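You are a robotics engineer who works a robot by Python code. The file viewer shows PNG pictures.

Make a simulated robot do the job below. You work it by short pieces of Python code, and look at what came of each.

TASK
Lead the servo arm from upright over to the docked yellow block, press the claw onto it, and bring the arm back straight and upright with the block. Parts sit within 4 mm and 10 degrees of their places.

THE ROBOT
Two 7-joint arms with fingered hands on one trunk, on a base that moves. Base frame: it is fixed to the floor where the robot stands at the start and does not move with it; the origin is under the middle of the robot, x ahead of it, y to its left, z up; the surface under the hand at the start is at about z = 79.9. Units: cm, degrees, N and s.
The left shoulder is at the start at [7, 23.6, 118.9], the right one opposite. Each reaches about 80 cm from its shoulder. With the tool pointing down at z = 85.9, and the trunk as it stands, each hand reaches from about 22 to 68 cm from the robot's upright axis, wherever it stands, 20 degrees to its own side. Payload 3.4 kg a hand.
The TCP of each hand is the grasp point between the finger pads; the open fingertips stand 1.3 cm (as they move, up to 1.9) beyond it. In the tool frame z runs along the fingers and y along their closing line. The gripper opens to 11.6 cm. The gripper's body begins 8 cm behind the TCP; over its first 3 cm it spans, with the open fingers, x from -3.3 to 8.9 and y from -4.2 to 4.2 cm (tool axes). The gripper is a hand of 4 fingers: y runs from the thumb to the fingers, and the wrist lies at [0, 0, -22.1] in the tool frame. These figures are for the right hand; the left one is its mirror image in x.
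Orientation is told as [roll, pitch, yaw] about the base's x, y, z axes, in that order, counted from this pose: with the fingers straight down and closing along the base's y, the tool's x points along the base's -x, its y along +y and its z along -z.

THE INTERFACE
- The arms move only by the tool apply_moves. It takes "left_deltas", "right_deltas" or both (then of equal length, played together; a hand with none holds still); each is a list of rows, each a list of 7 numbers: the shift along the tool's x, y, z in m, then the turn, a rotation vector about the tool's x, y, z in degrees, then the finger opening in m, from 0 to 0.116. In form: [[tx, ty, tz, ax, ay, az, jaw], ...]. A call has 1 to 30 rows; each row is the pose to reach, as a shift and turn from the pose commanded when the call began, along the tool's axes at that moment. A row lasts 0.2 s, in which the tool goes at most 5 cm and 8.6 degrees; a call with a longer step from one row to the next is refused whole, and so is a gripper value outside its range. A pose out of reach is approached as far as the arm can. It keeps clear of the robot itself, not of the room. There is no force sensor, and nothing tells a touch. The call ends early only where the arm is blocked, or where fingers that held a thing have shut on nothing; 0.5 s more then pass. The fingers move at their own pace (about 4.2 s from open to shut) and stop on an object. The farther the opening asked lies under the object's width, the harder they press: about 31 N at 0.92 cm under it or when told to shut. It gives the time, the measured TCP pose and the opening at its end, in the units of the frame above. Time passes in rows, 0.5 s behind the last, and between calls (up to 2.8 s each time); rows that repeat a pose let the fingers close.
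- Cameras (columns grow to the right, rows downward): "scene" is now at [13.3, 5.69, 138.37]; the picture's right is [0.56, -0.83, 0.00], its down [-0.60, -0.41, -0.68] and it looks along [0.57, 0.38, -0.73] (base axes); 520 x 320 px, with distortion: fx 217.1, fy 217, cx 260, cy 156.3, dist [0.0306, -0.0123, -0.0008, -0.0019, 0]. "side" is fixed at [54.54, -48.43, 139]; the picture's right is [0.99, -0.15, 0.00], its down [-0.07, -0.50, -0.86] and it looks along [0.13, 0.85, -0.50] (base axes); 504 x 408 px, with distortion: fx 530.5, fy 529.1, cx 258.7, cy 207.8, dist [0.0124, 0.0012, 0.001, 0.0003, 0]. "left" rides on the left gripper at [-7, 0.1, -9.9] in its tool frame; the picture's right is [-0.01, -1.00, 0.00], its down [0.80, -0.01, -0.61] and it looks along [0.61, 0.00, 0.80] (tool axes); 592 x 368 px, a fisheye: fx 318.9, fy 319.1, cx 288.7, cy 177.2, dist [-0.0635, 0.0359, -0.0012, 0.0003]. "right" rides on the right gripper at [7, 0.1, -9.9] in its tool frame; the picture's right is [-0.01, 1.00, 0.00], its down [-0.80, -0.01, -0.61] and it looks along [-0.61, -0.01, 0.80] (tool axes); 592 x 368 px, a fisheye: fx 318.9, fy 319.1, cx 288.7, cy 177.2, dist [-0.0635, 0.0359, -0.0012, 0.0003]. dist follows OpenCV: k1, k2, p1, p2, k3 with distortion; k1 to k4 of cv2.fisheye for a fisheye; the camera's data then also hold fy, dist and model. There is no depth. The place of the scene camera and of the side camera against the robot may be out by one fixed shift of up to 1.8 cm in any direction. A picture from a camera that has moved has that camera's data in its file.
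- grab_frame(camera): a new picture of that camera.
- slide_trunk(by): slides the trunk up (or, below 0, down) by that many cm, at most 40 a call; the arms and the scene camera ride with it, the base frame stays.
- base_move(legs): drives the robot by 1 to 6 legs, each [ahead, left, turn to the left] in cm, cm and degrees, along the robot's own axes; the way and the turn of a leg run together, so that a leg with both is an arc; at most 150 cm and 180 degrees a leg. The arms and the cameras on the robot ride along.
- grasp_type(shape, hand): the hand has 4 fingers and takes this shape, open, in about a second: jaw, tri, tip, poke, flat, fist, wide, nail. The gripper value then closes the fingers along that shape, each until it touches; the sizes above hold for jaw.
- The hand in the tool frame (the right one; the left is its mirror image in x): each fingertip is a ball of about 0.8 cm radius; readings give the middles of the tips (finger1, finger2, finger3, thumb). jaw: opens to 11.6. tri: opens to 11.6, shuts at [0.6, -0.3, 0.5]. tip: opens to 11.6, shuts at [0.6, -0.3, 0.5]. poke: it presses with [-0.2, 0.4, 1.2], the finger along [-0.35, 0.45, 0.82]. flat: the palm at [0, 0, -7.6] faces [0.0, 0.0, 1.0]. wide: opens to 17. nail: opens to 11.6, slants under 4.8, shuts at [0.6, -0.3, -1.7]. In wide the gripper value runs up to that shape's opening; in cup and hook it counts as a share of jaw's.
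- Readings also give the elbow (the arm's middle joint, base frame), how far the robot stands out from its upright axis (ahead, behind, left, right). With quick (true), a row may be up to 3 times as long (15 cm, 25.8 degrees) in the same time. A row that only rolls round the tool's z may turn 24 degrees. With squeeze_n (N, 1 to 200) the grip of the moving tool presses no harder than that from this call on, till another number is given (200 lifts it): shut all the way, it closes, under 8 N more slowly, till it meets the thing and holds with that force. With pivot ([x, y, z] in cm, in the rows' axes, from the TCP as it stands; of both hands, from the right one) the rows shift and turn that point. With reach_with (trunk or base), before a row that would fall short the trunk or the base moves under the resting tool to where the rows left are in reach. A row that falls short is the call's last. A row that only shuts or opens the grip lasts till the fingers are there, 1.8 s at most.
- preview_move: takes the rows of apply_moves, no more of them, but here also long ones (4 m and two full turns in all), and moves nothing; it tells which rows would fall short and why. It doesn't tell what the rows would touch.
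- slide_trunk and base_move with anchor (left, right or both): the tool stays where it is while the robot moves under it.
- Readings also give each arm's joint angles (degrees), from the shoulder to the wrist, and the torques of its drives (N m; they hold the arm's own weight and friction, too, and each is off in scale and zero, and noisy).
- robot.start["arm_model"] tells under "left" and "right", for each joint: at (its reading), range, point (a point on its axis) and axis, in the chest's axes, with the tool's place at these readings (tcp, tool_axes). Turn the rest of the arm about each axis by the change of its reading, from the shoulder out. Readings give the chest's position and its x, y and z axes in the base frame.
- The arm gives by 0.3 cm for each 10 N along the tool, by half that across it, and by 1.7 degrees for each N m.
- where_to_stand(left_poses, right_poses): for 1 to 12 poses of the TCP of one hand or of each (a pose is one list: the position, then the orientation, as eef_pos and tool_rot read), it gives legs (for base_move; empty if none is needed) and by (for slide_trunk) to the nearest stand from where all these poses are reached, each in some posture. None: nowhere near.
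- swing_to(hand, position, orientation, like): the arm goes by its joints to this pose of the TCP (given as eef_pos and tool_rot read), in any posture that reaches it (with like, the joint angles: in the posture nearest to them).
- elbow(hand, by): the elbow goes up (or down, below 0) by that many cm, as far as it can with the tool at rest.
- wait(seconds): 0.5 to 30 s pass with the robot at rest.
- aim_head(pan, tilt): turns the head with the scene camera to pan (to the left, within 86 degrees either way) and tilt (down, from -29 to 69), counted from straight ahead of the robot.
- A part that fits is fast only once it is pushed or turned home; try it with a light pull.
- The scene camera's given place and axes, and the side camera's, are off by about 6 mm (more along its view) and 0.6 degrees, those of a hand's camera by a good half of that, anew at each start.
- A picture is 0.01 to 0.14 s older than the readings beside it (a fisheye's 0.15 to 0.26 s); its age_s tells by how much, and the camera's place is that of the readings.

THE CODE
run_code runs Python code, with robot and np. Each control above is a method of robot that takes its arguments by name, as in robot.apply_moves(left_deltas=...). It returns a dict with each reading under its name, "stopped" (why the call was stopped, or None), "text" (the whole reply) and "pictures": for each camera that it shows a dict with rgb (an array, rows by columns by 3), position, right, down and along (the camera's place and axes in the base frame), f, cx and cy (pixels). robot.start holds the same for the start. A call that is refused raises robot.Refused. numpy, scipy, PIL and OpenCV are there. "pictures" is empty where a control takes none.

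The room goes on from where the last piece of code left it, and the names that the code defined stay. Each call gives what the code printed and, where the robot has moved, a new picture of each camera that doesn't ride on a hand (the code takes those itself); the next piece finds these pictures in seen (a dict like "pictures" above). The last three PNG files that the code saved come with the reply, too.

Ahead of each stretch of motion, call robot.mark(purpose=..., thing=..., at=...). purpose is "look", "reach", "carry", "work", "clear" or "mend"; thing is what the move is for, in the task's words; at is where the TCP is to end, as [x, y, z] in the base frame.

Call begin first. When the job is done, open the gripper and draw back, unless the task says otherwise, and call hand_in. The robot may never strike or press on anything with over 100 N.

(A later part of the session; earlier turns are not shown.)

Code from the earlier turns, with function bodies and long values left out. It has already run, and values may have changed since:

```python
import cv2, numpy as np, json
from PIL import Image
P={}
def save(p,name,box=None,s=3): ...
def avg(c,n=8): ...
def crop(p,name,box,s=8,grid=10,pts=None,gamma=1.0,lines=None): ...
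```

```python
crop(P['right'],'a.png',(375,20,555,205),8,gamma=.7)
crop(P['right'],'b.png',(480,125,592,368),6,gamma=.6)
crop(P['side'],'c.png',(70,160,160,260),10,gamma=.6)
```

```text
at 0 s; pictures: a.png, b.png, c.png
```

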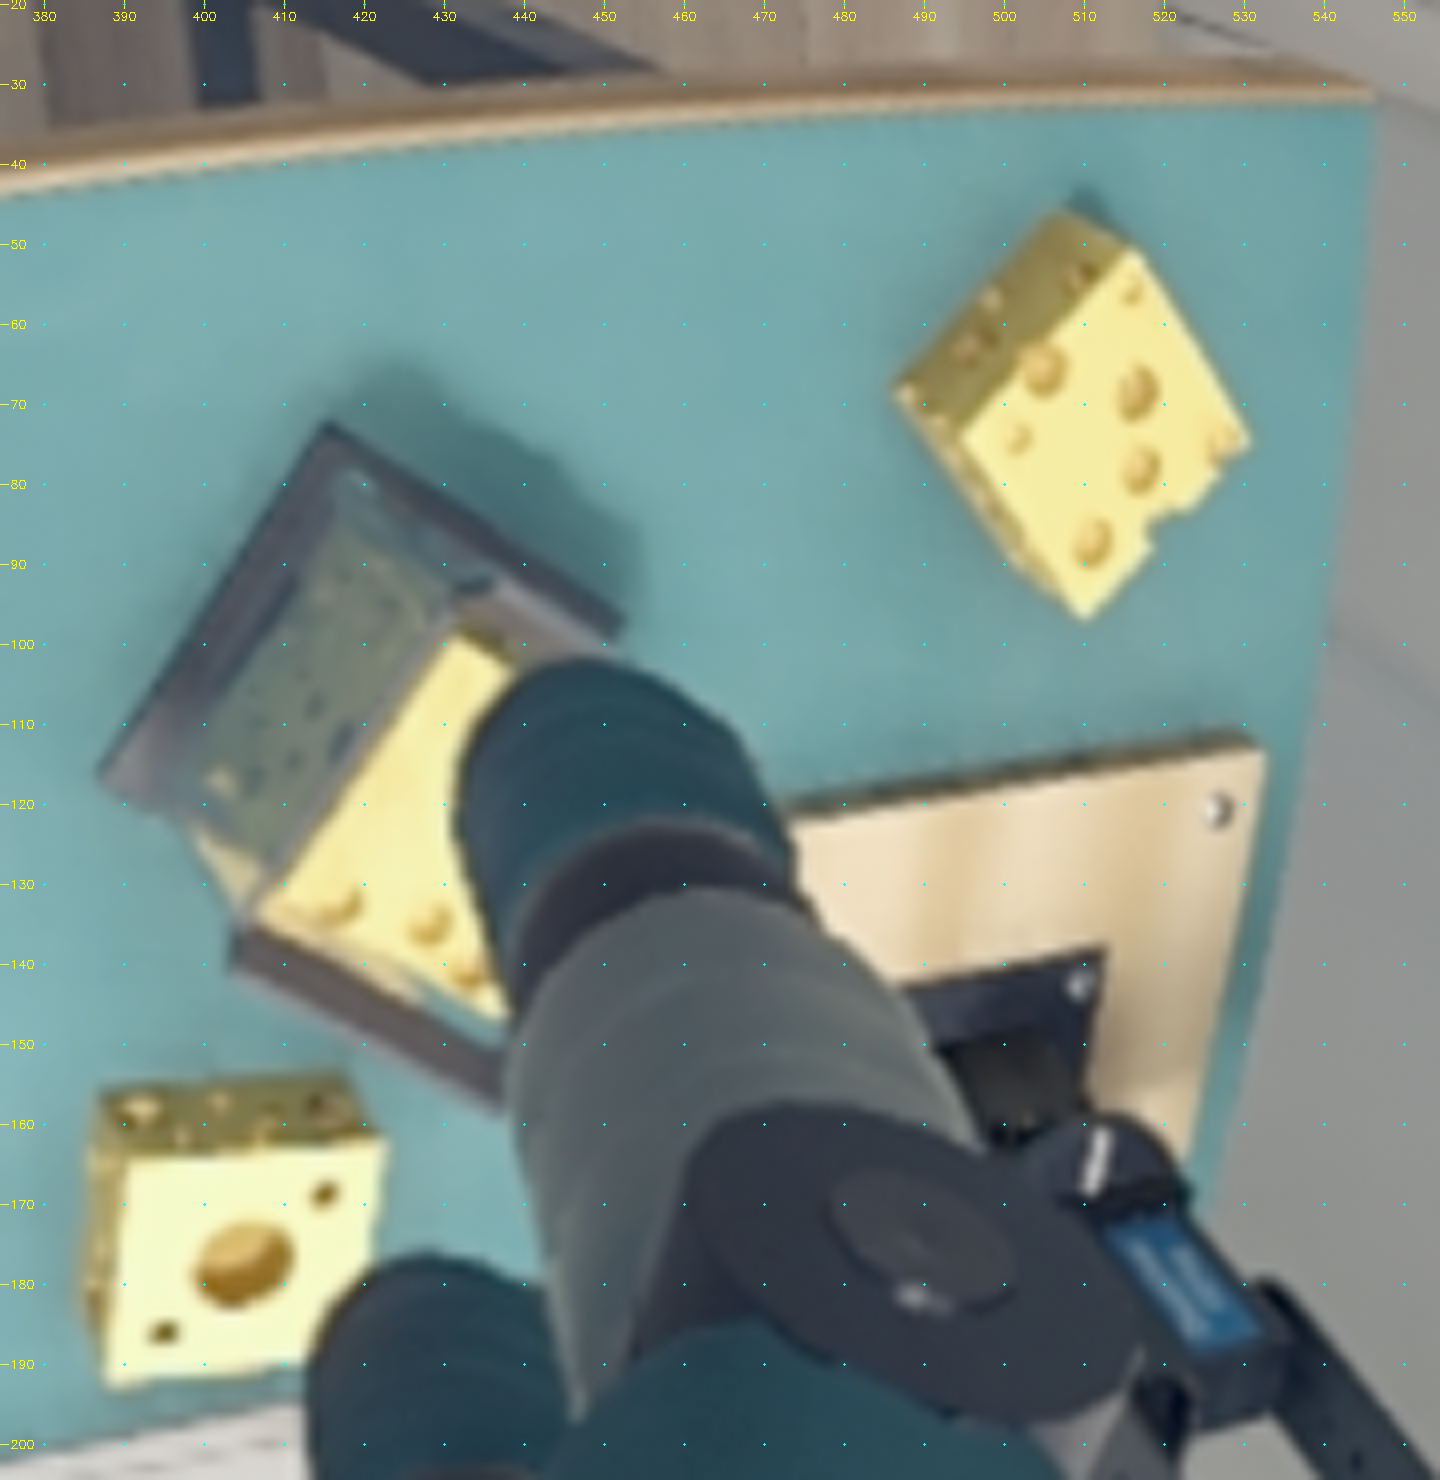

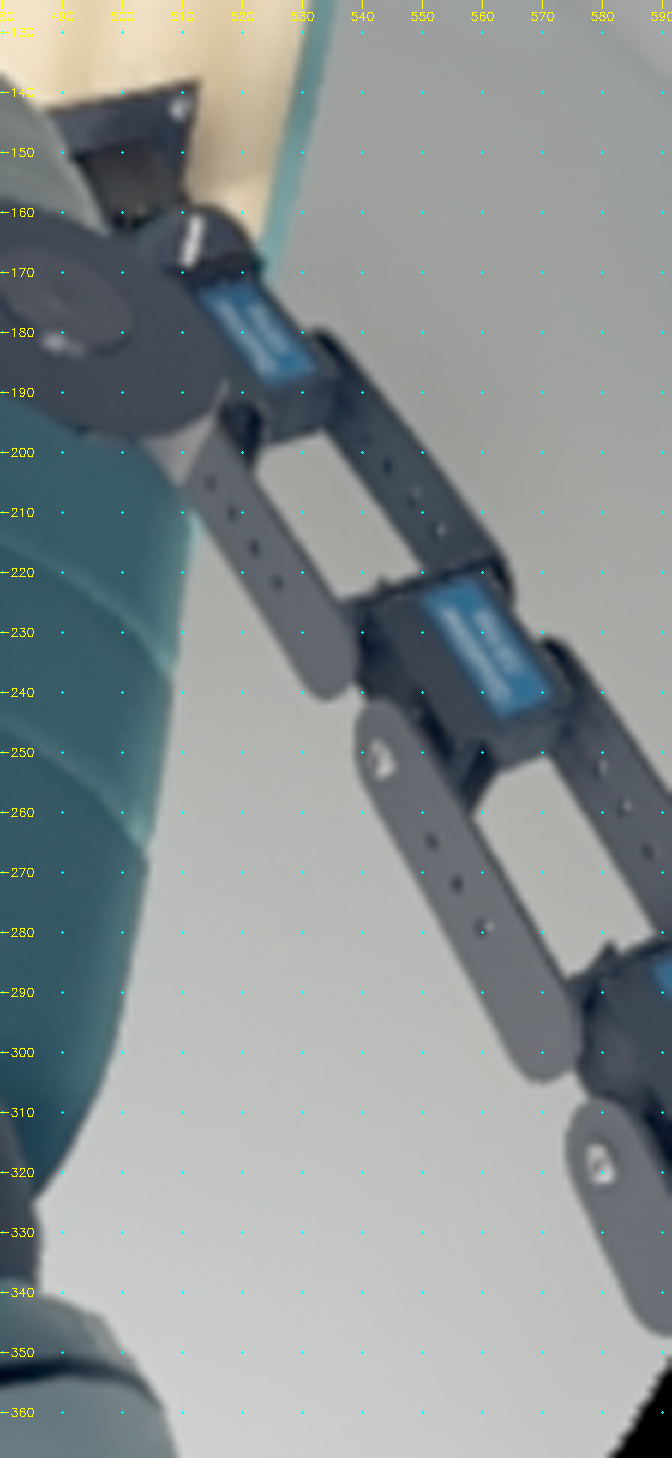

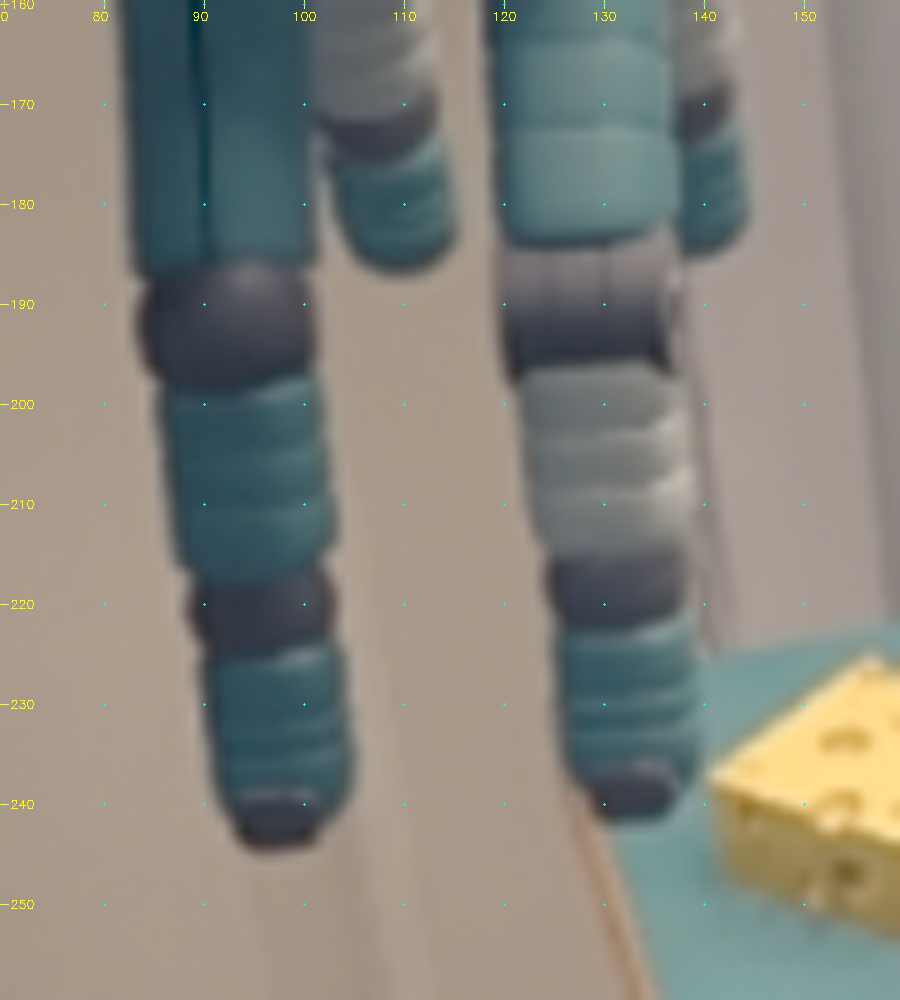

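```python
from scipy.spatial.transform import Rotation as Rot
from scipy.optimize import least_squares
np.set_printoptions(precision=2,suppress=True,linewidth=160)
def camRT(p,d=None):
    R=np.array([p['right'],p['down'],p['along']]).T
    u,_,vt=np.linalg.svd(R);R=u@vt
    t=np.array(p['position'],float)
    if d is not None:
        t=t+R@d[:3]; R=R@Rot.from_rotvec(np.radians(d[3:6])).as_matrix()
    return R,t
def proj(p,X,d=None):
    R,t=camRT(p,d); Y=(np.atleast_2d(X)-t)@R
    k=p['dist']
    if p['model']=='fisheye':
        r=np.hypot(Y[:,0],Y[:,1]); th=np.arctan2(r,Y[:,2]); td=th*(1+k[0]*th**2+k[1]*th**4+k[2]*th**6+k[3]*th**8)
        x=Y[:,0]/np.maximum(r,1e-9)*td;y=Y[:,1]/np.maximum(r,1e-9)*td
    else:
        a=Y[:,0]/Y[:,2];b=Y[:,1]/Y[:,2];r2=a*a+b*b;f=1+k[0]*r2+k[1]*r2**2+k[4]*r2**3
        x=a*f+2*k[2]*a*b+k[3]*(r2+2*a*a);y=b*f+k[2]*(r2+2*b*b)+2*k[3]*a*b
    return np.c_[p['f']*x+p['cx'],p['fy']*y+p['cy']]
def ray(p,uv,d=None):
    R,t=camRT(p,d);K=np.array([[p['f'],0,p['cx']],[0,p['fy'],p['cy']],[0,0,1.]])
    q=np.array(uv,float).reshape(1,1,2)
    n=(cv2.fisheye.undistortPoints(q,K,np.array(p['dist'])) if p['model']=='fisheye' else cv2.undistortPoints(q,K,np.array(p['dist']))).ravel()
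    v=R@np.r_[n,1];return t,v/np.linalg.norm(v)
def onz(p,uv,z,d=None):
    t,v=ray(p,uv,d);return t+v*(z-t[2])/v[2]
R0=np.diag([-1.,1,-1])
def toolR(rpy): return Rot.from_euler('xyz',rpy,degrees=True).as_matrix()@R0
def rpy(R): return Rot.from_matrix(R@R0.T).as_euler('xyz',degrees=True)
obs={'side':dict(A1=(140.3,237),A2=(161.3,244.3),A3=(176.8,232),A4=(156.5,225),B1=(241.7,263.7),B2=(248.7,280.3),B3=(276.5,276.3),B4=(269,259.6),h1=(249.1,266.3),h2=(268.7,273.3),hc=(258.8,269.8),
 D1=(172.5,289.7),D2=(212.7,297.7),K1=(180.5,262.7),K2=(209,268),K3=(217.8,252),K4=(190.7,247),W1=(189,217.7),W3=(277.5,239.3),s1=(195.8,218.6),p1=(216,223),p2=(223.7,235.5),p3=(252.4,229.7),j2=(234.6,145.2),j3=(233.4,91.8),c1=(212,39.5),c2=(232.5,38.3),c3=(222.3,47),c4=(243,45)),
'scene':dict(A1=(231.3,176.5),A2=(246.5,172.3),A3=(242,161.3),A4=(227.5,165.5),B1=(289.5,156.5),B2=(302.8,161.3),B4=(294.5,147),h1=(293.3,155),h2=(303.9,152.7),hc=(298.6,153.9),D1=(278.5,187.5),D2=(296,178),D4=(266.7,173),K1=(279.7,174.3),K2=(293.7,166.7),K3=(284.3,157.7),K4=(270.8,164.7),W1=(230.5,151.5),W3=(279,137),s1=(234.5,150),p1=(247,146),p2=(259.8,149.7),p3=(265,139),c1=(240.3,39),c2=(246.3,34),c3=(260.3,42),c4=(265.7,36.7)),
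'right':dict(A1=(516,50.5),A2=(494.5,74),A3=(510,97.3),A4=(531,74.5),B1=(423,161.7),B2=(390.5,164.3),B3=(387.5,193),h1=(415,168.7),h2=(395,186),hc=(405,177.5),D1=(415.5,72),D2=(386.5,116.5),D4=(453,97),K1=(431.3,98.7),K2=(406.5,133.5),W1=(532.7,113.3),s1=(526.5,120.7),p1=(509.3,142.7),j2=(542.8,251.3),j3=(579.5,318.7))}
S=robot.start
tipsR=np.array(S['right_eef_pos'])+np.array(S['right_fingertips'])@toolR(S['right_tool_rot']).T
tipsL=np.array(S['left_eef_pos'])+np.array(S['left_fingertips'])@toolR(S['left_tool_rot']).T
print(proj(P['side'],tipsR),proj(P['scene'],tipsR),proj(P['scene'],tipsL),proj(P['right'],tipsR))
def tri(rs):
    A=sum(np.eye(3)-np.outer(v,v) for t,v in rs);b=sum((np.eye(3)-np.outer(v,v))@t for t,v in rs);return np.linalg.solve(A,b)
names=sorted({n for c in obs for n in obs[c]})
X0={n:tri([ray(P[c],obs[c][n]) for c in obs if n in obs[c]]) for n in names}
for n in names:print(n,X0[n])
crop(P['scene'],'a.png',(110,80,210,150),10,gamma=.6,pts=proj(P['scene'],tipsL))
crop(P['scene'],'b.png',(295,110,410,200),10,gamma=.6,pts=proj(P['scene'],tipsR))
crop(P['right'],'c.png',(80,90,500,220),3,grid=20,gamma=.6,pts=proj(P['right'],tipsR))
```

```text
[[113.75 186.73]
 [143.41 184.94]
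 [138.26 239.94]
 [102.93 243.26]] [[308.37 152.17]
 [316.22 141.8 ]
 [380.21 168.2 ]
 [374.85 181.68]] [[151.23 104.81]
 [137.43 112.66]
 [175.89 133.45]
 [189.56 123.98]] [[448.35 116.89]
 [427.01 189.85]
 [145.23 190.65]
 [123.59 118.12]]
A1 [44.65 37.9  82.97]
A2 [48.57 34.77 83.16]
A3 [51.53 38.82 83.08]
A4 [47.58 41.96 82.89]
B1 [62.49 26.54 83.33]
B2 [63.07 21.75 83.28]
B3 [68.09 22.35 83.5 ]
B4 [67.43 27.19 83.21]
D1 [50.38 23.71 81.27]
D2 [56.95 20.81 81.12]
D4 [54.06 30.67 79.71]
K1 [51.96 24.4  86.02]
K2 [56.6  22.03 86.32]
K3 [58.31 26.53 86.16]
K4 [53.63 28.83 85.91]
W1 [54.03 46.09 81.65]
W3 [70.45 35.44 81.77]
c1 [ 60.12  43.45 118.29]
c2 [ 63.68  44.19 118.29]
c3 [ 61.39  38.18 118.25]
c4 [ 64.83  38.82 118.35]
h1 [63.72 25.66 83.34]
h2 [66.75 23.14 83.39]
hc [65.23 24.41 83.35]
j2 [ 62.94  37.76 101.07]
j3 [ 63.07  38.15 110.59]
p1 [59.3  42.45 82.2 ]
p2 [60.18 37.56 82.17]
p3 [66.08 39.14 82.07]
s1 [55.39 45.23 81.78]
at 0 s; pictures: a.png, b.png, c.png
```

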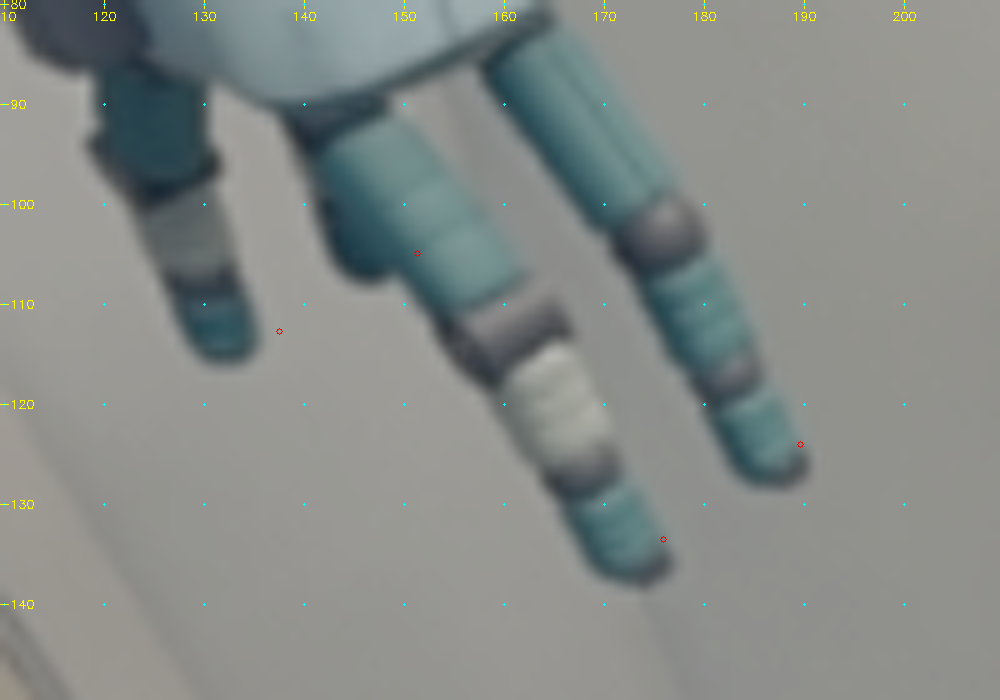

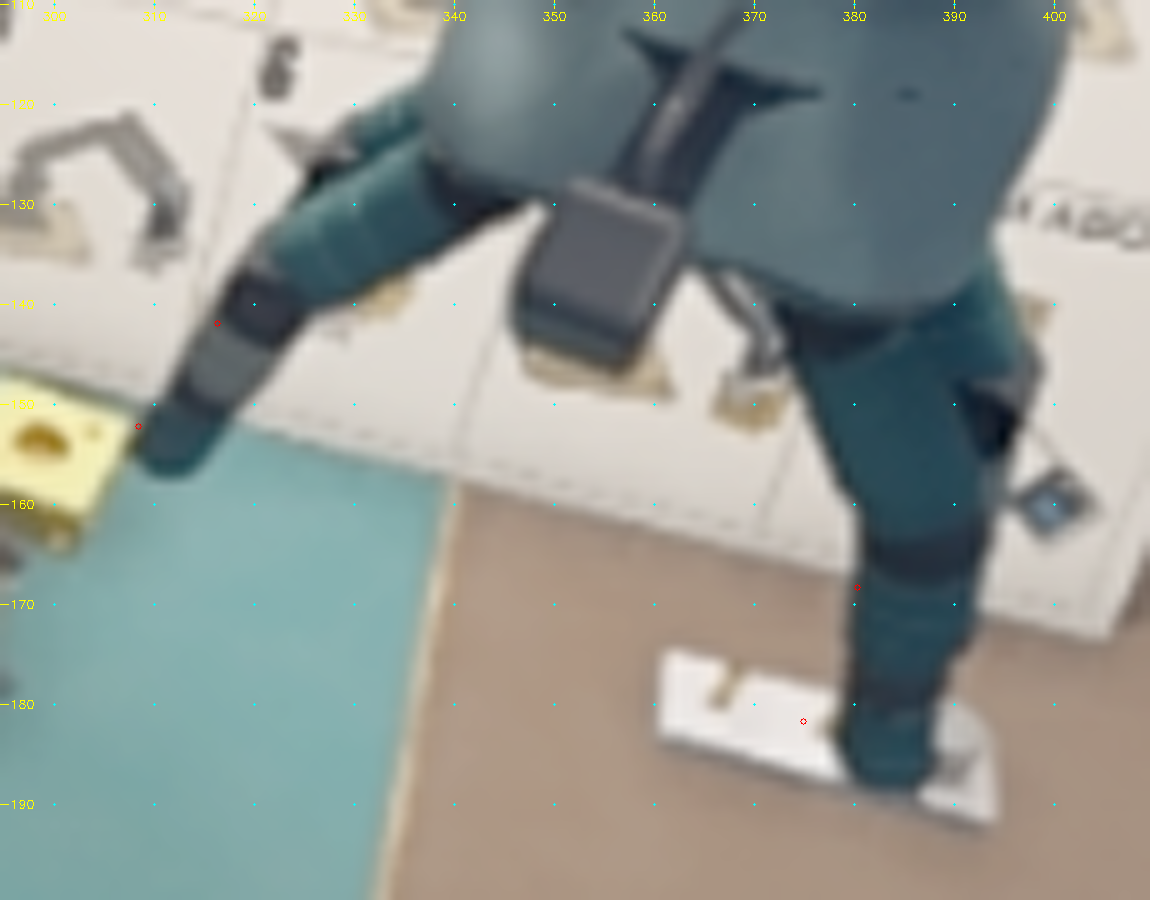

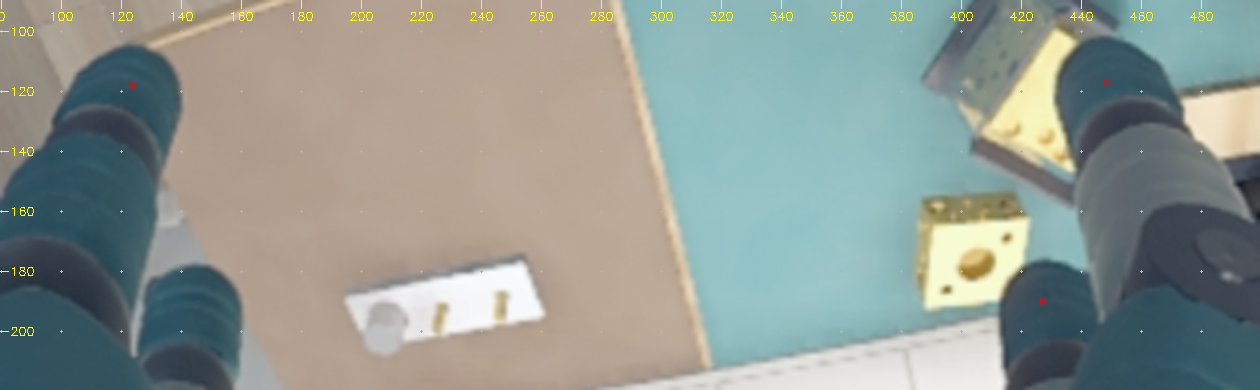

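```python
known=[('side',tipsR[0],(109.2,180.8)),('side',tipsR[1],(138.4,179.3)),('side',tipsR[2],(132.5,234.5)),('side',tipsR[3],(97.7,237.3)),
('scene',tipsR[0],(311.6,153.6)),('scene',tipsR[3],(383,183.7)),('scene',tipsL[0],(146.4,104.7)),('scene',tipsL[1],(131.8,112.7)),('scene',tipsL[2],(172.7,134.3)),('scene',tipsL[3],(186.7,124.8))]
obs['side'].update(G1=(272,249.7),G2=(354.3,109.7)); obs['scene'].update(G1=(282.8,142.3),G2=(301,57))
obs['scene'].update(E1=(360.3,183.6),E2=(361,174.3),E3=(394.2,191.8)); obs['right'].update(E1=(254.3,176.2),E2=(261.5,195),E3=(194.6,188.3)); obs['side'].update(E1=(287.7,370.5),E2=(309.4,363.1))
names=sorted({n for c in obs for n in obs[c]})
X0={n:tri([ray(P[c],obs[c][n]) for c in obs if n in obs[c]]) for n in names}
cams=['side','scene','right']
sig={'side':[1.1,1.1,1.3,.5,.5,.5],'scene':[1.1,1.1,1.3,.5,.5,.5],'right':[.25,.25,.35,.3,.3,.3]}
def res(x):
    D={c:x[6*i:6*i+6] for i,c in enumerate(cams)};X=dict(zip(names,x[18:].reshape(-1,3)));r=[]
    for c in cams:
        ns=list(obs[c]);r+=list(((proj(P[c],[X[n] for n in ns],D[c])-np.array([obs[c][n] for n in ns]))/.4).ravel()); r+=list(D[c]/sig[c])
    for c,Y,uv in known:r+=list((proj(P[c],Y,D[c])[0]-uv)/.7)
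    for g in (['A1','A2','A3','A4'],['B1','B2','B3','B4','h1','h2','hc'],['K1','K2','K3','K4'],['W1','W3'],['p1','p2','p3'],['c1','c2','c3','c4']):
        z=np.array([X[n][2] for n in g]);r+=list((z-z.mean())/.05)
    return np.array(r)
s=least_squares(res,np.r_[np.zeros(18),np.ravel([X0[n] for n in names])],loss='soft_l1')
D={c:s.x[6*i:6*i+6] for i,c in enumerate(cams)};X=dict(zip(names,s.x[18:].reshape(-1,3)))
print(D,s.cost)
for n in names:print(n,X[n],[ (proj(P[c],X[n],D[c])[0]-obs[c][n]) for c in cams if n in obs[c]])
for c,Y,uv in known:print(c,proj(P[c],Y,D[c])[0]-uv)
```

```text
{'side': array([ 0.17,  0.39,  0.38, -0.17,  0.28, -0.45]), 'scene': array([-0.26, -0.17,  2.23,  0.26,  0.15,  0.28]), 'right': array([ 0.23,  0.02,  0.21,  0.32, -0.09, -0.2 ])} 27.194182241023654
A1 [45.27 38.53 82.01] [array([0.21, 0.12]), array([ 0.11, -0.17]), array([ 0.11, -0.21])]
A2 [49.22 35.59 82.01] [array([-0.02, -0.11]), array([-0.35,  0.04]), array([-0.19,  0.05])]
A3 [52.18 39.53 82.  ] [array([ 0.14, -0.33]), array([-0.04,  0.42]), array([-0.08, -0.05])]
A4 [48.19 42.53 82.  ] [array([-0.09, -0.01]), array([ 0.09, -0.11]), array([0.01, 0.02])]
B1 [63.38 27.37 82.1 ] [array([-0.11, -0.02]), array([-0.18, -0.38]), array([-0.15,  0.02])]
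B2 [63.93 22.48 82.09] [array([-0.46,  0.18]), array([-0.03, -0.37]), array([-0.01,  0.29])]
B3 [68.93 22.97 82.11] [array([ 0.27, -0.12]), array([-0.03, -0.35])]
B4 [68.4  27.96 82.1 ] [array([ 0.  , -0.09]), array([0.07, 0.1 ])]
D1 [51.08 24.56 79.9 ] [array([ 0.13, -0.3 ]), array([-0.6 ,  0.23]), array([-0.25, -0.02])]
D2 [57.74 21.51 79.82] [array([-0.07,  0.06]), array([0.13, 0.29]), array([0.12, 0.14])]
D4 [53.84 30.6  80.47] [array([-0.08, -0.22]), array([-0.07, -0.05])]
E1 [67.08  3.53 80.48] [array([-0.04,  0.07]), array([ 0.  , -0.94]), array([-0.03, -0.08])]
E2 [70.44  4.36 80.64] [array([ 0.18, -0.21]), array([-0.09,  0.08]), array([-0.14, -0.21])]
E3 [70.   -6.22 79.73] [array([-0.17,  0.14]), array([-0.06,  0.1 ])]
G1 [69.96 33.57 80.23] [array([ 0.06, -0.1 ]), array([0.01, 0.28])]
G2 [ 84.6   37.14 106.33] [array([ 0.03, -0.09]), array([0.01, 0.18])]
K1 [52.62 25.02 84.99] [array([-0.87,  0.52]), array([ 0.44, -0.4 ]), array([0.21, 0.22])]
K2 [57.38 22.71 85.01] [array([-0.12,  1.05]), array([0.46, 0.51]), array([0.62, 0.25])]
K3 [59.24 27.36 85.  ] [array([0.02, 0.14]), array([-0.14, -0.07])]
K4 [54.6  29.57 84.99] [array([-0.18,  0.05]), array([ 0.14, -1.04])]
W1 [54.68 46.74 80.68] [array([ 0.04, -0.27]), array([0.02, 0.24]), array([-0.07, -0.02])]
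W3 [71.48 36.22 80.69] [array([0.01, 0.08]), array([-0.08, -0.07])]
c1 [ 60.52  43.57 117.46] [array([-0.03,  0.2 ]), array([-0.02, -0.23])]
c2 [ 64.09  44.32 117.46] [array([ 0.01, -0.1 ]), array([0.02, 0.09])]
c3 [ 61.8   38.42 117.44] [array([-0.08,  0.05]), array([ 0.07, -0.42])]
c4 [ 65.27  39.13 117.48] [array([0.02, 0.22]), array([-0.08, -0.04])]
h1 [64.59 26.42 82.1 ] [array([0.  , 0.01]), array([0.11, 0.11]), array([0.07, 0.02])]
h2 [67.69 23.92 82.11] [array([0.04, 0.13]), array([-0.07, -0.04]), array([ 0.04, -0.01])]
hc [66.14 25.17 82.11] [array([0.03, 0.03]), array([ 0.04, -0.02]), array([ 0.03, -0.04])]
j2 [ 63.61  38.76 100.02] [array([ 0.01, -0.12]), array([-0.06, -0.06])]
j3 [ 63.54  38.78 109.85] [array([-0.01, -0.08]), array([-0.05, -0.04])]
p1 [60.06 43.23 81.1 ] [array([ 0.15, -0.25]), array([-0. ,  0.1]), array([-0.08, -0.15])]
p2 [61.15 38.3  81.11] [array([0.  , 0.12]), array([-0.09, -0.11])]
p3 [67.02 39.74 81.1 ] [array([ 0.  , -0.15]), array([0.12, 0.16])]
s1 [56.06 45.84 80.8 ] [array([0.03, 0.14]), array([0.29, 0.27]), array([0.34, 0.06])]
side [-0.15  0.06]
side [0.59 0.02]
side [ 0.52 -0.4 ]
side [-0.38 -0.15]
scene [ 0.03 -0.06]
scene [-0.25  0.86]
scene [0.32 0.09]
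scene [0.31 0.29]
scene [-0.52  0.22]
scene [-0.05 -0.26]
at 0 s; pictures: none, as the robot has not moved
```

```python
def onplane(p,uv,P0,n,d=None):
    t,v=ray(p,uv,d);return t+v*((np.array(P0)-t)@n)/(v@n)
AX=np.array([62.95,41.36,0]); yaw0=192.5
def fl(y):
    y=np.radians(y);return np.array([np.cos(y),np.sin(y),0]),np.array([-np.sin(y),np.cos(y),0])
f0,l0=fl(yaw0)   # l0 points to the side camera
loc=lambda Q:np.array([(Q-AX)@f0,(Q-AX)@l0,Q[2]])
for n,uv,l in [('j1',(235.4,196.7),2.68),('j2',(234.6,145.2),2.68),('j3',(233.4,91.8),2.68),('plate top',(233.3,69.7),2.55),('plate bot',(233,98.7),2.55),('plL',(226,85),2.55),('plR',(239.6,85),2.55),('l2top',(233,101.8),2.55),('palmL',(218.5,64),2.7),('palmR',(246.3,61.3),2.7),('palmbot',(232,64.3),2.7),('palmtop',(232,61.5),2.7),('blkL',(224.6,70),2.2),('blkR',(237.5,68),2.2),('blkbot',(224.8,78.8),2.2),('servo top',(225.3,84.5),1.5),('servo bot',(226,107.5),1.5)]:
    print(n,loc(onplane(P['side'],uv,AX+l*l0,l0,D['side'])))
for n,uv,f in [('blk botL',(247,60),1.1),('blk botR',(259,61.5),1.1),('blk topL',(244.5,53),1.1),('blk topR',(259,55),1.1),('palm L',(239.7,51.5),2.4),('palm R',(260.5,54.5),2.4)]:
    print(n,loc(onplane(P['scene'],uv,AX+f*f0,f0,D['scene'])))
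for uv in [(190,177),(165,205),(128,245),(500,295),(430,262)]: print(uv,onz(P['scene'],uv,0,D['scene']))
for uv in [(208.5,178),(423,247),(255,108)]: print('table',uv,onz(P['scene'],uv,79.7,D['scene']))
for uv in [(241,253),(337,292)]: print('leg',uv,onz(P['scene'],uv,0,D['scene']))
for uv in [(0,355),(150,320)]: print('door',uv,onz(P['side'],uv,0,D['side']))
for uv in [(355,50),(385,33),(450,45),(478,75),(355,140)]: print('base',uv,onz(P['left'],uv,20))
save(P['scene'],'a.png',s=3)
```

```text
j1 [-0.08  2.68 89.41]
j2 [ -0.08   2.68 100.  ]
j3 [ -0.     2.68 109.85]
plate top [ -0.09   2.55 113.58]
plate bot [  0.04   2.55 108.6 ]
plL [  1.24   2.55 111.11]
plR [ -1.17   2.55 110.87]
l2top [  0.05   2.55 108.05]
palmL [  2.48   2.7  114.79]
palmR [ -2.33   2.7  114.81]
palmbot [  0.17   2.7  114.54]
palmtop [  0.16   2.7  115.  ]
blkL [  1.31   2.2  113.56]
blkR [ -0.95   2.2  113.69]
blkbot [  1.31   2.2  112.08]
servo top [  1.03   1.5  110.87]
servo bot [  1.     1.5  106.78]
blk botL [  1.1   -1.48 112.16]
blk botR [  1.1    1.97 112.31]
blk topL [  1.1   -2.11 113.87]
blk topR [  1.1    1.98 113.96]
palm L [  2.4   -2.83 114.6 ]
palm R [  2.4    2.9  114.69]
(190, 177) [ 72.53 112.76   0.  ]
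(165, 205) [ 44.93 108.74   0.  ]
(128, 245) [ 13.77 104.87   0.  ]
(500, 295) [108.68 -85.15   0.  ]
(430, 262) [106.68 -51.87   0.  ]
table (208.5, 178) [41.83 45.71 79.7 ]
table (423, 247) [ 56.12 -15.8   79.7 ]
table (255, 108) [83.62 55.99 79.7 ]
leg (241, 253) [48.45 43.6   0.  ]
leg (337, 292) [ 61.28 -12.01   0.  ]
door (0, 355) [-13.22  96.35   0.  ]
door (150, 320) [ 37.55 106.94   0.  ]
base (355, 50) [17.04 25.67 20.  ]
base (385, 33) [23.74 16.27 20.  ]
base (450, 45) [22.88 -7.98 20.  ]
base (478, 75) [ 13.56 -22.57  20.  ]
base (355, 140) [-16.73  22.33  20.  ]
at 0 s; pictures: a.png
```

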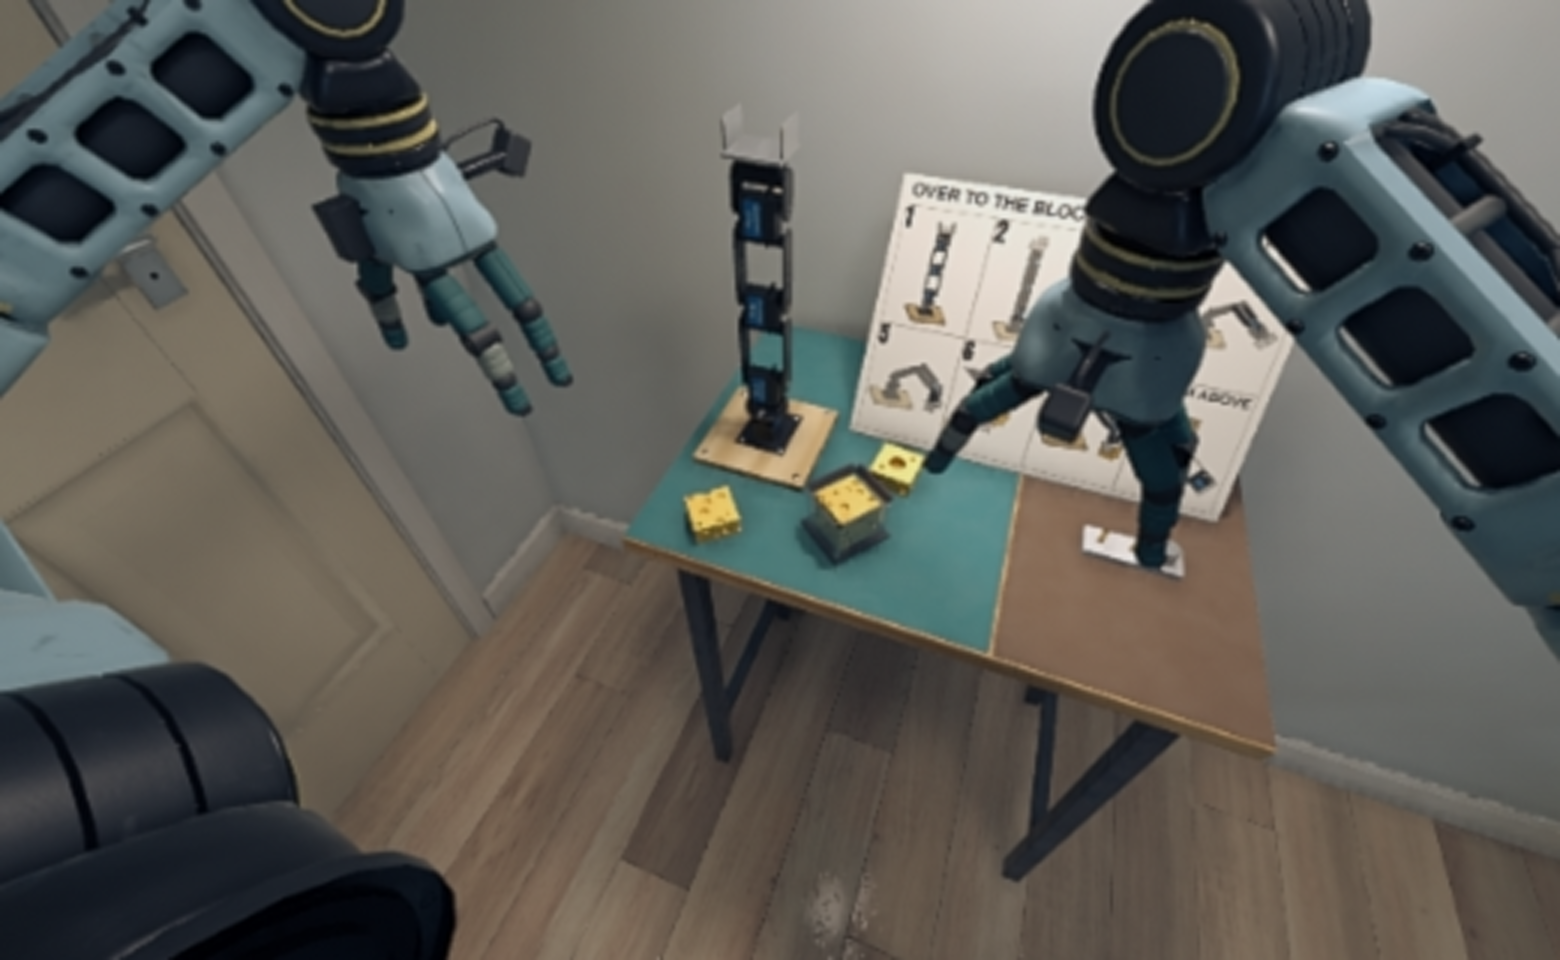

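```python
AM=robot.start['arm_model']
def fk(h,q,full=False):
    m=AM[h];R=np.eye(3);t=np.zeros(3);pts=[];axs=[]
    for i in range(7):
        p=np.array(m['point'][i]);a=np.array(m['axis'][i]);a=a/np.linalg.norm(a)
        pts.append(R@p+t);axs.append(R@a)
        Ri=cv2.Rodrigues(a*np.radians(q[i]-m['at'][i]))[0]
        t=t+R@(p-Ri@p);R=R@Ri
    T=R@np.array(m['tcp'])+t;RR=R@np.array(m['tool_axes']).T
    return (T,RR,np.array(pts),np.array(axs)) if full else (T,RR)
def ik(h,pos,R,q0,it=40,cen=0.0):
    q=np.array(q0,float);rg=np.array(AM[h]['range']);mid=rg.mean(1);hw=(rg[:,1]-rg[:,0])/2
    for k in range(it):
        T,RR,pts,axs=fk(h,q,True)
        e=np.r_[(pos-T)/30,cv2.Rodrigues(R@RR.T)[0].ravel()]
        if np.linalg.norm(e)<1e-4 and (k>3 or cen==0):break
        J=np.r_[np.cross(axs,T-pts).T/30,axs.T]
        Ji=J.T@np.linalg.inv(J@J.T+1e-4*np.eye(6))
        dq=Ji@e
        if k<4: dq+= (np.eye(7)-Ji@J)@(-cen*((q-mid)/hw)**3)
        dq=np.degrees(dq);dq*=min(1,15/np.abs(dq).max());q=np.clip(q+dq,rg[:,0],rg[:,1])
    return q,np.linalg.norm(e)
Z1,L1,L2,LG=89.42,10.58,9.85,3.4
def linkpose(yaw,a1,a2,a3):
    # absolute angles from the vertical
    f,l=fl(yaw);u=lambda a:f*np.sin(np.radians(a))+np.array([0,0,np.cos(np.radians(a))])
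    p=AX+[0,0,Z1]+L1*u(a1)+L2*u(a2)+LG*u(a3)
    x=u(a3);return p,np.c_[x,np.cross(l,x),l]
def ik2(r,z):
    d=np.hypot(r,z-Z1);ph=np.degrees(np.arctan2(r,z-Z1))
    b=np.degrees(np.arccos(np.clip((L1**2+d*d-L2**2)/(2*L1*d),-1,1)));c=np.degrees(np.arccos(np.clip((L2**2+d*d-L1**2)/(2*L2*d),-1,1)))
    return ph-b,ph+c
yaw1=245.4
print(ik2(16.7,90.1),ik2(16.7,94.5))
a1,a2=ik2(16.7,94.5)
path=[linkpose(y,0,0,0) for y in np.linspace(yaw0,yaw1,5)]+[linkpose(yaw1,a1*s,a2*s,180*s) for s in np.linspace(0,1,11)[1:]]+[linkpose(yaw1,*ik2(16.7,90.1),180)]
p,R=path[0];path=[(p-8*R[:,2],R)]+path
poses=[list(map(float,np.r_[p,rpy(R)])) for p,R in path]
print(np.array(poses))
print(robot.where_to_stand(left_poses=[poses[i] for i in (0,1,3,5,7,9,11,13,15,16)]))
rng=np.random.default_rng(0);rg=np.array(AM['left']['range'])
def follow(b,q0,path,cen=.3):
    Rb=Rot.from_euler('z',b[2],degrees=True).as_matrix();c=np.array([b[0],b[1],118.93+b[3]])+Rb@[.4,.1,0]
    Q=[];q=q0
    for i,(p,R) in enumerate(path):
        for _ in range(4 if i==0 else 1): q,e=ik('left',Rb.T@(p-c),Rb.T@R,q,cen=cen)
        if e>1e-2:return None
        Q.append(q)
    return np.array(Q)
for b in [(5,30,-15,-5),(10,40,-30,-5),(10,25,0,-5),(15,45,-40,0),(5,30,0,0),(10,35,-15,5)]:
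    print(b);seen_=[]
    for k in range(14):
        Q=follow(b,rng.uniform(rg[:,0],rg[:,1]),path)
        if Q is not None and not any(np.abs(Q[0]-s).max()<30 for s in seen_):
            seen_.append(Q[0]);print(Q[[0,5,10,16]].round(0),np.minimum(Q-rg[:,0],rg[:,1]-Q).min(0).round(0),np.abs(np.diff(Q,axis=0)).max())
```

```text
(np.float64(53.978037350464106), np.float64(124.23888182522468)) (np.float64(42.99873679051791), np.float64(105.65448785591472))
solution.py:74: UserWarning: Gimbal lock detected. Setting third angle to zero since it is not possible to uniquely determine all angles.
[[  61.22   49.17  113.25 -102.5    90.      0.  ]
 [  62.95   41.36  113.25 -102.5    90.      0.  ]
 [  62.95   41.36  113.25 -115.73   90.      0.  ]
 [  62.95   41.36  113.25 -128.95   90.      0.  ]
 [  62.95   41.36  113.25 -142.18   90.      0.  ]
 [  62.95   41.36  113.25 -155.4    90.      0.  ]
 [  61.43   38.04  112.89  -90.     72.     65.4 ]
 [  59.98   34.88  111.82  -90.     54.     65.4 ]
 [  58.67   32.01  110.11  -90.     36.     65.4 ]
 [  57.54   29.55  107.87  -90.     18.     65.4 ]
 [  56.65   27.61  105.22  -90.      0.     65.4 ]
 [  56.02   26.23  102.31  -90.    -18.     65.4 ]
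 [  55.66   25.43   99.3   -90.    -36.     65.4 ]
 [  55.55   25.19   96.34  -90.    -54.     65.4 ]
 [  55.67   25.47   93.57  -90.    -72.     65.4 ]
 [  56.     26.18   91.1   -24.6   -90.      0.  ]
 [  56.     26.18   86.7   -24.6   -90.      0.  ]]
{'stopped': None, 'text': 'legs: [[7.5, 30.0, 0.0]]\nby: 0.0', 'legs': [[7.5, 30.0, 0.0]], 'by': 0.0, 'pictures': {}}
(5, 30, -15, -5)
(10, 40, -30, -5)
(10, 25, 0, -5)
(15, 45, -40, 0)
(5, 30, 0, 0)
[[  41.   47.  -23.   80.  -43.   70.   18.]
 [  88.   62. -100.  126.  -17.  -41.   13.]
 [  63.   35.  -92.  123.  -30.  -64.  -87.]
 [  47.   24. -103.   93.  -58.  -62. -153.]] [ 79.  47.  42.  15. 101.  45.  14.] 58.21767108216265
[[  37.   22.    8.   80.  105.  -90. -150.]
 [  15.   21.  -15.  126.   20.  -42.  -81.]
 [  39.   32.  -70.  123.  -32.  -55. -105.]
 [  45.   24. -100.   93.  -60.  -60. -154.]] [81. 40. 46. 15. 59. 25. 12.] 32.8987349730459
[[ 113.   57. -135.   80. -152.  -65.  156.]
 [  96.   61. -108.  126.  -19.  -42.   18.]
 [  64.   35.  -93.  123.  -29.  -65.  -86.]
 [  47.   24. -103.   93.  -58.  -62. -153.]] [57. 47. 12. 15. 12. 50. 14.] 73.93148755661278
[[  62.   61.  -61.   80.  -14.   62.    2.]
 [  73.   62.  -83.  126.  -14.  -39.    3.]
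 [  59.   35.  -89.  123.  -30.  -63.  -90.]
 [  47.   24. -103.   93.  -58.  -62. -153.]] [ 97.  47.  43.  15. 106.  51.  14.] 24.367877590776615
(10, 35, -15, 5)
at 0 s; pictures: scene, side
```

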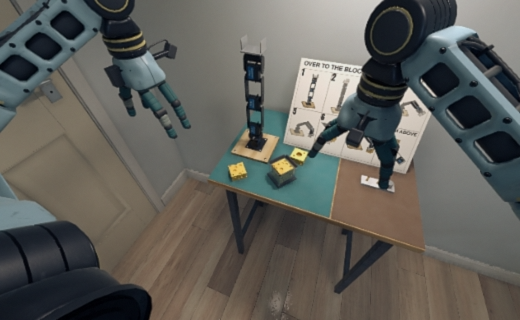

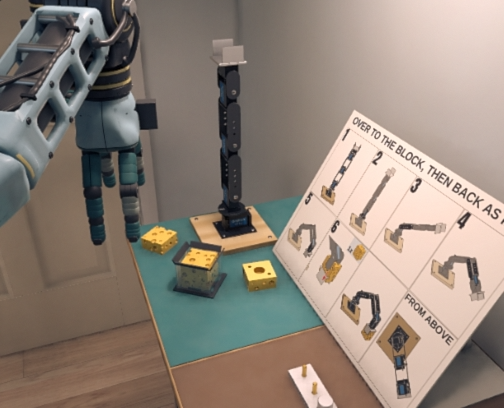

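```python
import warnings;warnings.filterwarnings('ignore')
path=[linkpose(y,0,0,0) for y in np.linspace(yaw0,yaw1,9)]+[linkpose(yaw1,a1*s,a2*s,180*s) for s in np.linspace(0,1,15)[1:]]+[linkpose(yaw1,*ik2(16.7,90.1),180)]
p,R=path[0];path=[(p-8*R[:,2],R)]+path
for b in [(x,y,h,z) for x,y,h in [(0,25,0),(0,30,0),(3,20,0),(5,15,0),(3,25,0),(0,30,-10),(-3,35,-15),(5,25,10),(8,10,0)] for z in (0,8)]:
    Q=follow(b,[62,61,-61,80,-14,62,2],path,cen=.1)
    if Q is None: print(b,None);continue
    print(b,Q[0].round(0),Q[9].round(0),Q[-1].round(0),np.minimum(Q-rg[:,0],rg[:,1]-Q).min(0).round(0),np.abs(np.diff(Q,axis=0)).max().round())
```

```text
(0, 25, 0, 0) [ 69.  49. -60.  52. -19.  79.   2.] [ 78.  64. -86. 114. -18. -26.  11.] [  57.   28. -110.   89.  -57.  -59. -141.] [ 90.  51.  36.  23. 107.  36.  26.] 13.0
(0, 25, 0, 8) [ 63.  44. -61.  43. -19.  82.  -8.] [ 32.  53. -45. 109. -19. -18. -13.] [  37.   21.  -93.   67.  -80.  -50. -131.] [98. 44. 54. 30. 84. 33. 31.] 13.0
(0, 30, 0, 0) [ 67.  49. -60.  61. -20.  69.   3.] [ 83.  56. -93. 114. -16. -34.  11.] [  60.   18. -115.   84.  -49.  -63. -142.] [ 86.  41.  31.  26. 115.  46.  26.] 13.0
(0, 30, 0, 8) [ 60.  45. -61.  54. -18.  72.  -7.] [ 40.  48. -56. 109. -23. -26.  -8.] [  41.   11.  -99.   61.  -73.  -53. -133.] [106.  34.  48.  32.  91.  43.  29.] 14.0
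(3, 20, 0, 0) [ 66.  56. -59.  54. -17.  84.   1.] [ 49.  74. -56. 120. -12. -18.   0.] [  45.   41.  -98.   98.  -68.  -53. -144.] [104.  64.  49.  14.  96.  31.  22.] 13.0
(3, 20, 0, 8) [ 60.  51. -60.  45. -16.  87.  -9.] [ 13.  56. -25. 114.  -4. -11. -30.] [  26.   31.  -80.   78.  -91.  -45. -131.] [79. 54. 67. 22. 73. 28. 31.] 13.0
(5, 15, 0, 0) [ 66.  59. -58.  47. -16.  92.   0.] [  5.  72.  -8. 121.  26. -10. -43.] [  24.   50.  -76.  104.  -81.  -42. -142.] [71. 64. 71.  9. 83. 23. 22.] 20.0
(5, 15, 0, 8) [ 61.  52. -60.  37. -16.  96. -10.] [ -2.  60. -10. 115.  26.  -4. -58.] [  10.   36.  -60.   84. -111.  -37. -123.] [61. 59. 87. 18. 53. 19. 39.] 17.0
(3, 25, 0, 0) [ 64.  57. -59.  65. -17.  74.   2.] [ 69.  69. -78. 122. -15. -28.   6.] [  53.   31. -108.   95.  -59.  -61. -145.] [ 98.  54.  38.  16. 105.  41.  21.] 13.0
(3, 25, 0, 8) [ 57.  53. -60.  58. -16.  76.  -8.] [ 22.  53. -37. 116. -15. -19. -20.] [  33.   24.  -90.   74.  -82.  -51. -136.] [88. 47. 57. 23. 82. 39. 27.] 12.0
(0, 30, -10, 0) [ 57.  69. -56.  74. -11.  66.  -0.] [ 46.  71. -53. 124. -10. -34.  -5.] [  49.   33. -101.   93.  -56.  -64. -148.] [110.  56.  46.  16. 108.  49.  18.] 13.0
(0, 30, -10, 8) [ 49.  65. -57.  68. -10.  68. -11.] [  8.  46. -19. 118.  -8. -23. -36.] [  30.   24.  -84.   72.  -78.  -54. -139.] [74. 47. 63. 23. 86. 47. 24.] 12.0
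(-3, 35, -15, 0) [ 56.  70. -55.  76. -11.  60.  -0.] [ 55.  68. -63. 120. -11. -39.  -3.] [  54.   28. -104.   86.  -49.  -66. -147.] [109.  51.  43.  22. 115.  48.  20.] 14.0
(-3, 35, -15, 8) [ 48.  65. -56.  69.  -8.  63. -11.] [ 13.  44. -22. 115. -14. -28. -32.] [  35.   19.  -87.   64.  -72.  -56. -138.] [79. 42. 60. 28. 92. 52. 24.] 13.0
(5, 25, 10, 0) [ 69.  42. -62.  58. -21.  76.   3.] [ 86.  54. -97. 116. -20. -29.  16.] [  60.   18. -118.   90.  -55.  -61. -142.] [ 82.  41.  28.  21. 109.  39.  26.] 13.0
(5, 25, 10, 8) [ 63.  37. -64.  50. -21.  79.  -7.] [ 46.  48. -64. 111. -26. -21.  -4.] [  39.   14. -102.   68.  -79.  -51. -133.] [105.  37.  45.  28.  85.  36.  30.] 13.0
(8, 10, 0, 0) None
(8, 10, 0, 8) None
at 0 s; pictures: none, as the robot has not moved
```

```python
P0=dict(P)
robot.mark(purpose='reach',thing='servo arm',at=[34.5,76.9,108.4])
r=robot.base_move(legs=[[0,30,0]])
print(r['text'])
ST=r
P1={c:avg(c,6) for c in ['scene','side','right']}
save(P1['right'],'a.png',s=2.5);save(P1['scene'],'b.png',s=2.5)
```

```text
time_s: 3.0
left_eef_pos: [34.48, 76.79, 108.49]
left_tool_rot: [-0.1, 0.1, -0.2]
left_grip_width: 11.6
left_shape: jaw
left_fingertips: [[-1.94, 6.62, 0.5], [1.91, 6.57, 0.55], [1.94, -6.6, 0.51], [-1.92, -6.62, 0.47]]
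left_joint angles: [-44.2, 82.5, 69.7, 110.8, 94.0, -115.5, 105.2]
left_joint torques: [3.24, 8.24, 7.74, -0.04, -0.1, 0.08, -0.1]
left_elbow: [7.13, 80.85, 117.62]
right_eef_pos: [46.73, 38.26, 106.96]
right_tool_rot: [-0.1, 0.1, -0.1]
right_grip_width: 11.59
right_shape: jaw
right_fingertips: [[1.89, 6.62, 0.46], [-1.92, 6.59, 0.47], [-1.9, -6.59, 0.48], [1.9, -6.6, 0.54]]
right_joint angles: [83.0, -9.5, -59.1, 65.4, 68.6, -115.4, -22.0]
right_joint torques: [13.08, -0.55, 3.49, -0.44, 0.11, -0.04, -0.07]
right_elbow: [33.3, 12.86, 117.02]
trunk travel left (down, up): [-69.6, 24.4]
robot x, y, heading: [0.07, 29.79, 0.2]
stands out: [51.3, 26.3, 57.0, 29.5]
chest position: [0.21, 30.03, 118.83]
chest axes: [[1.0, -0.0003, -0.0023], [0.0003, 1.0, -0.0016], [0.0023, 0.0016, 1.0]]
head pan, tilt: [34.1, 46.6]
at 3 s; pictures: scene, side, a.png, b.png
```

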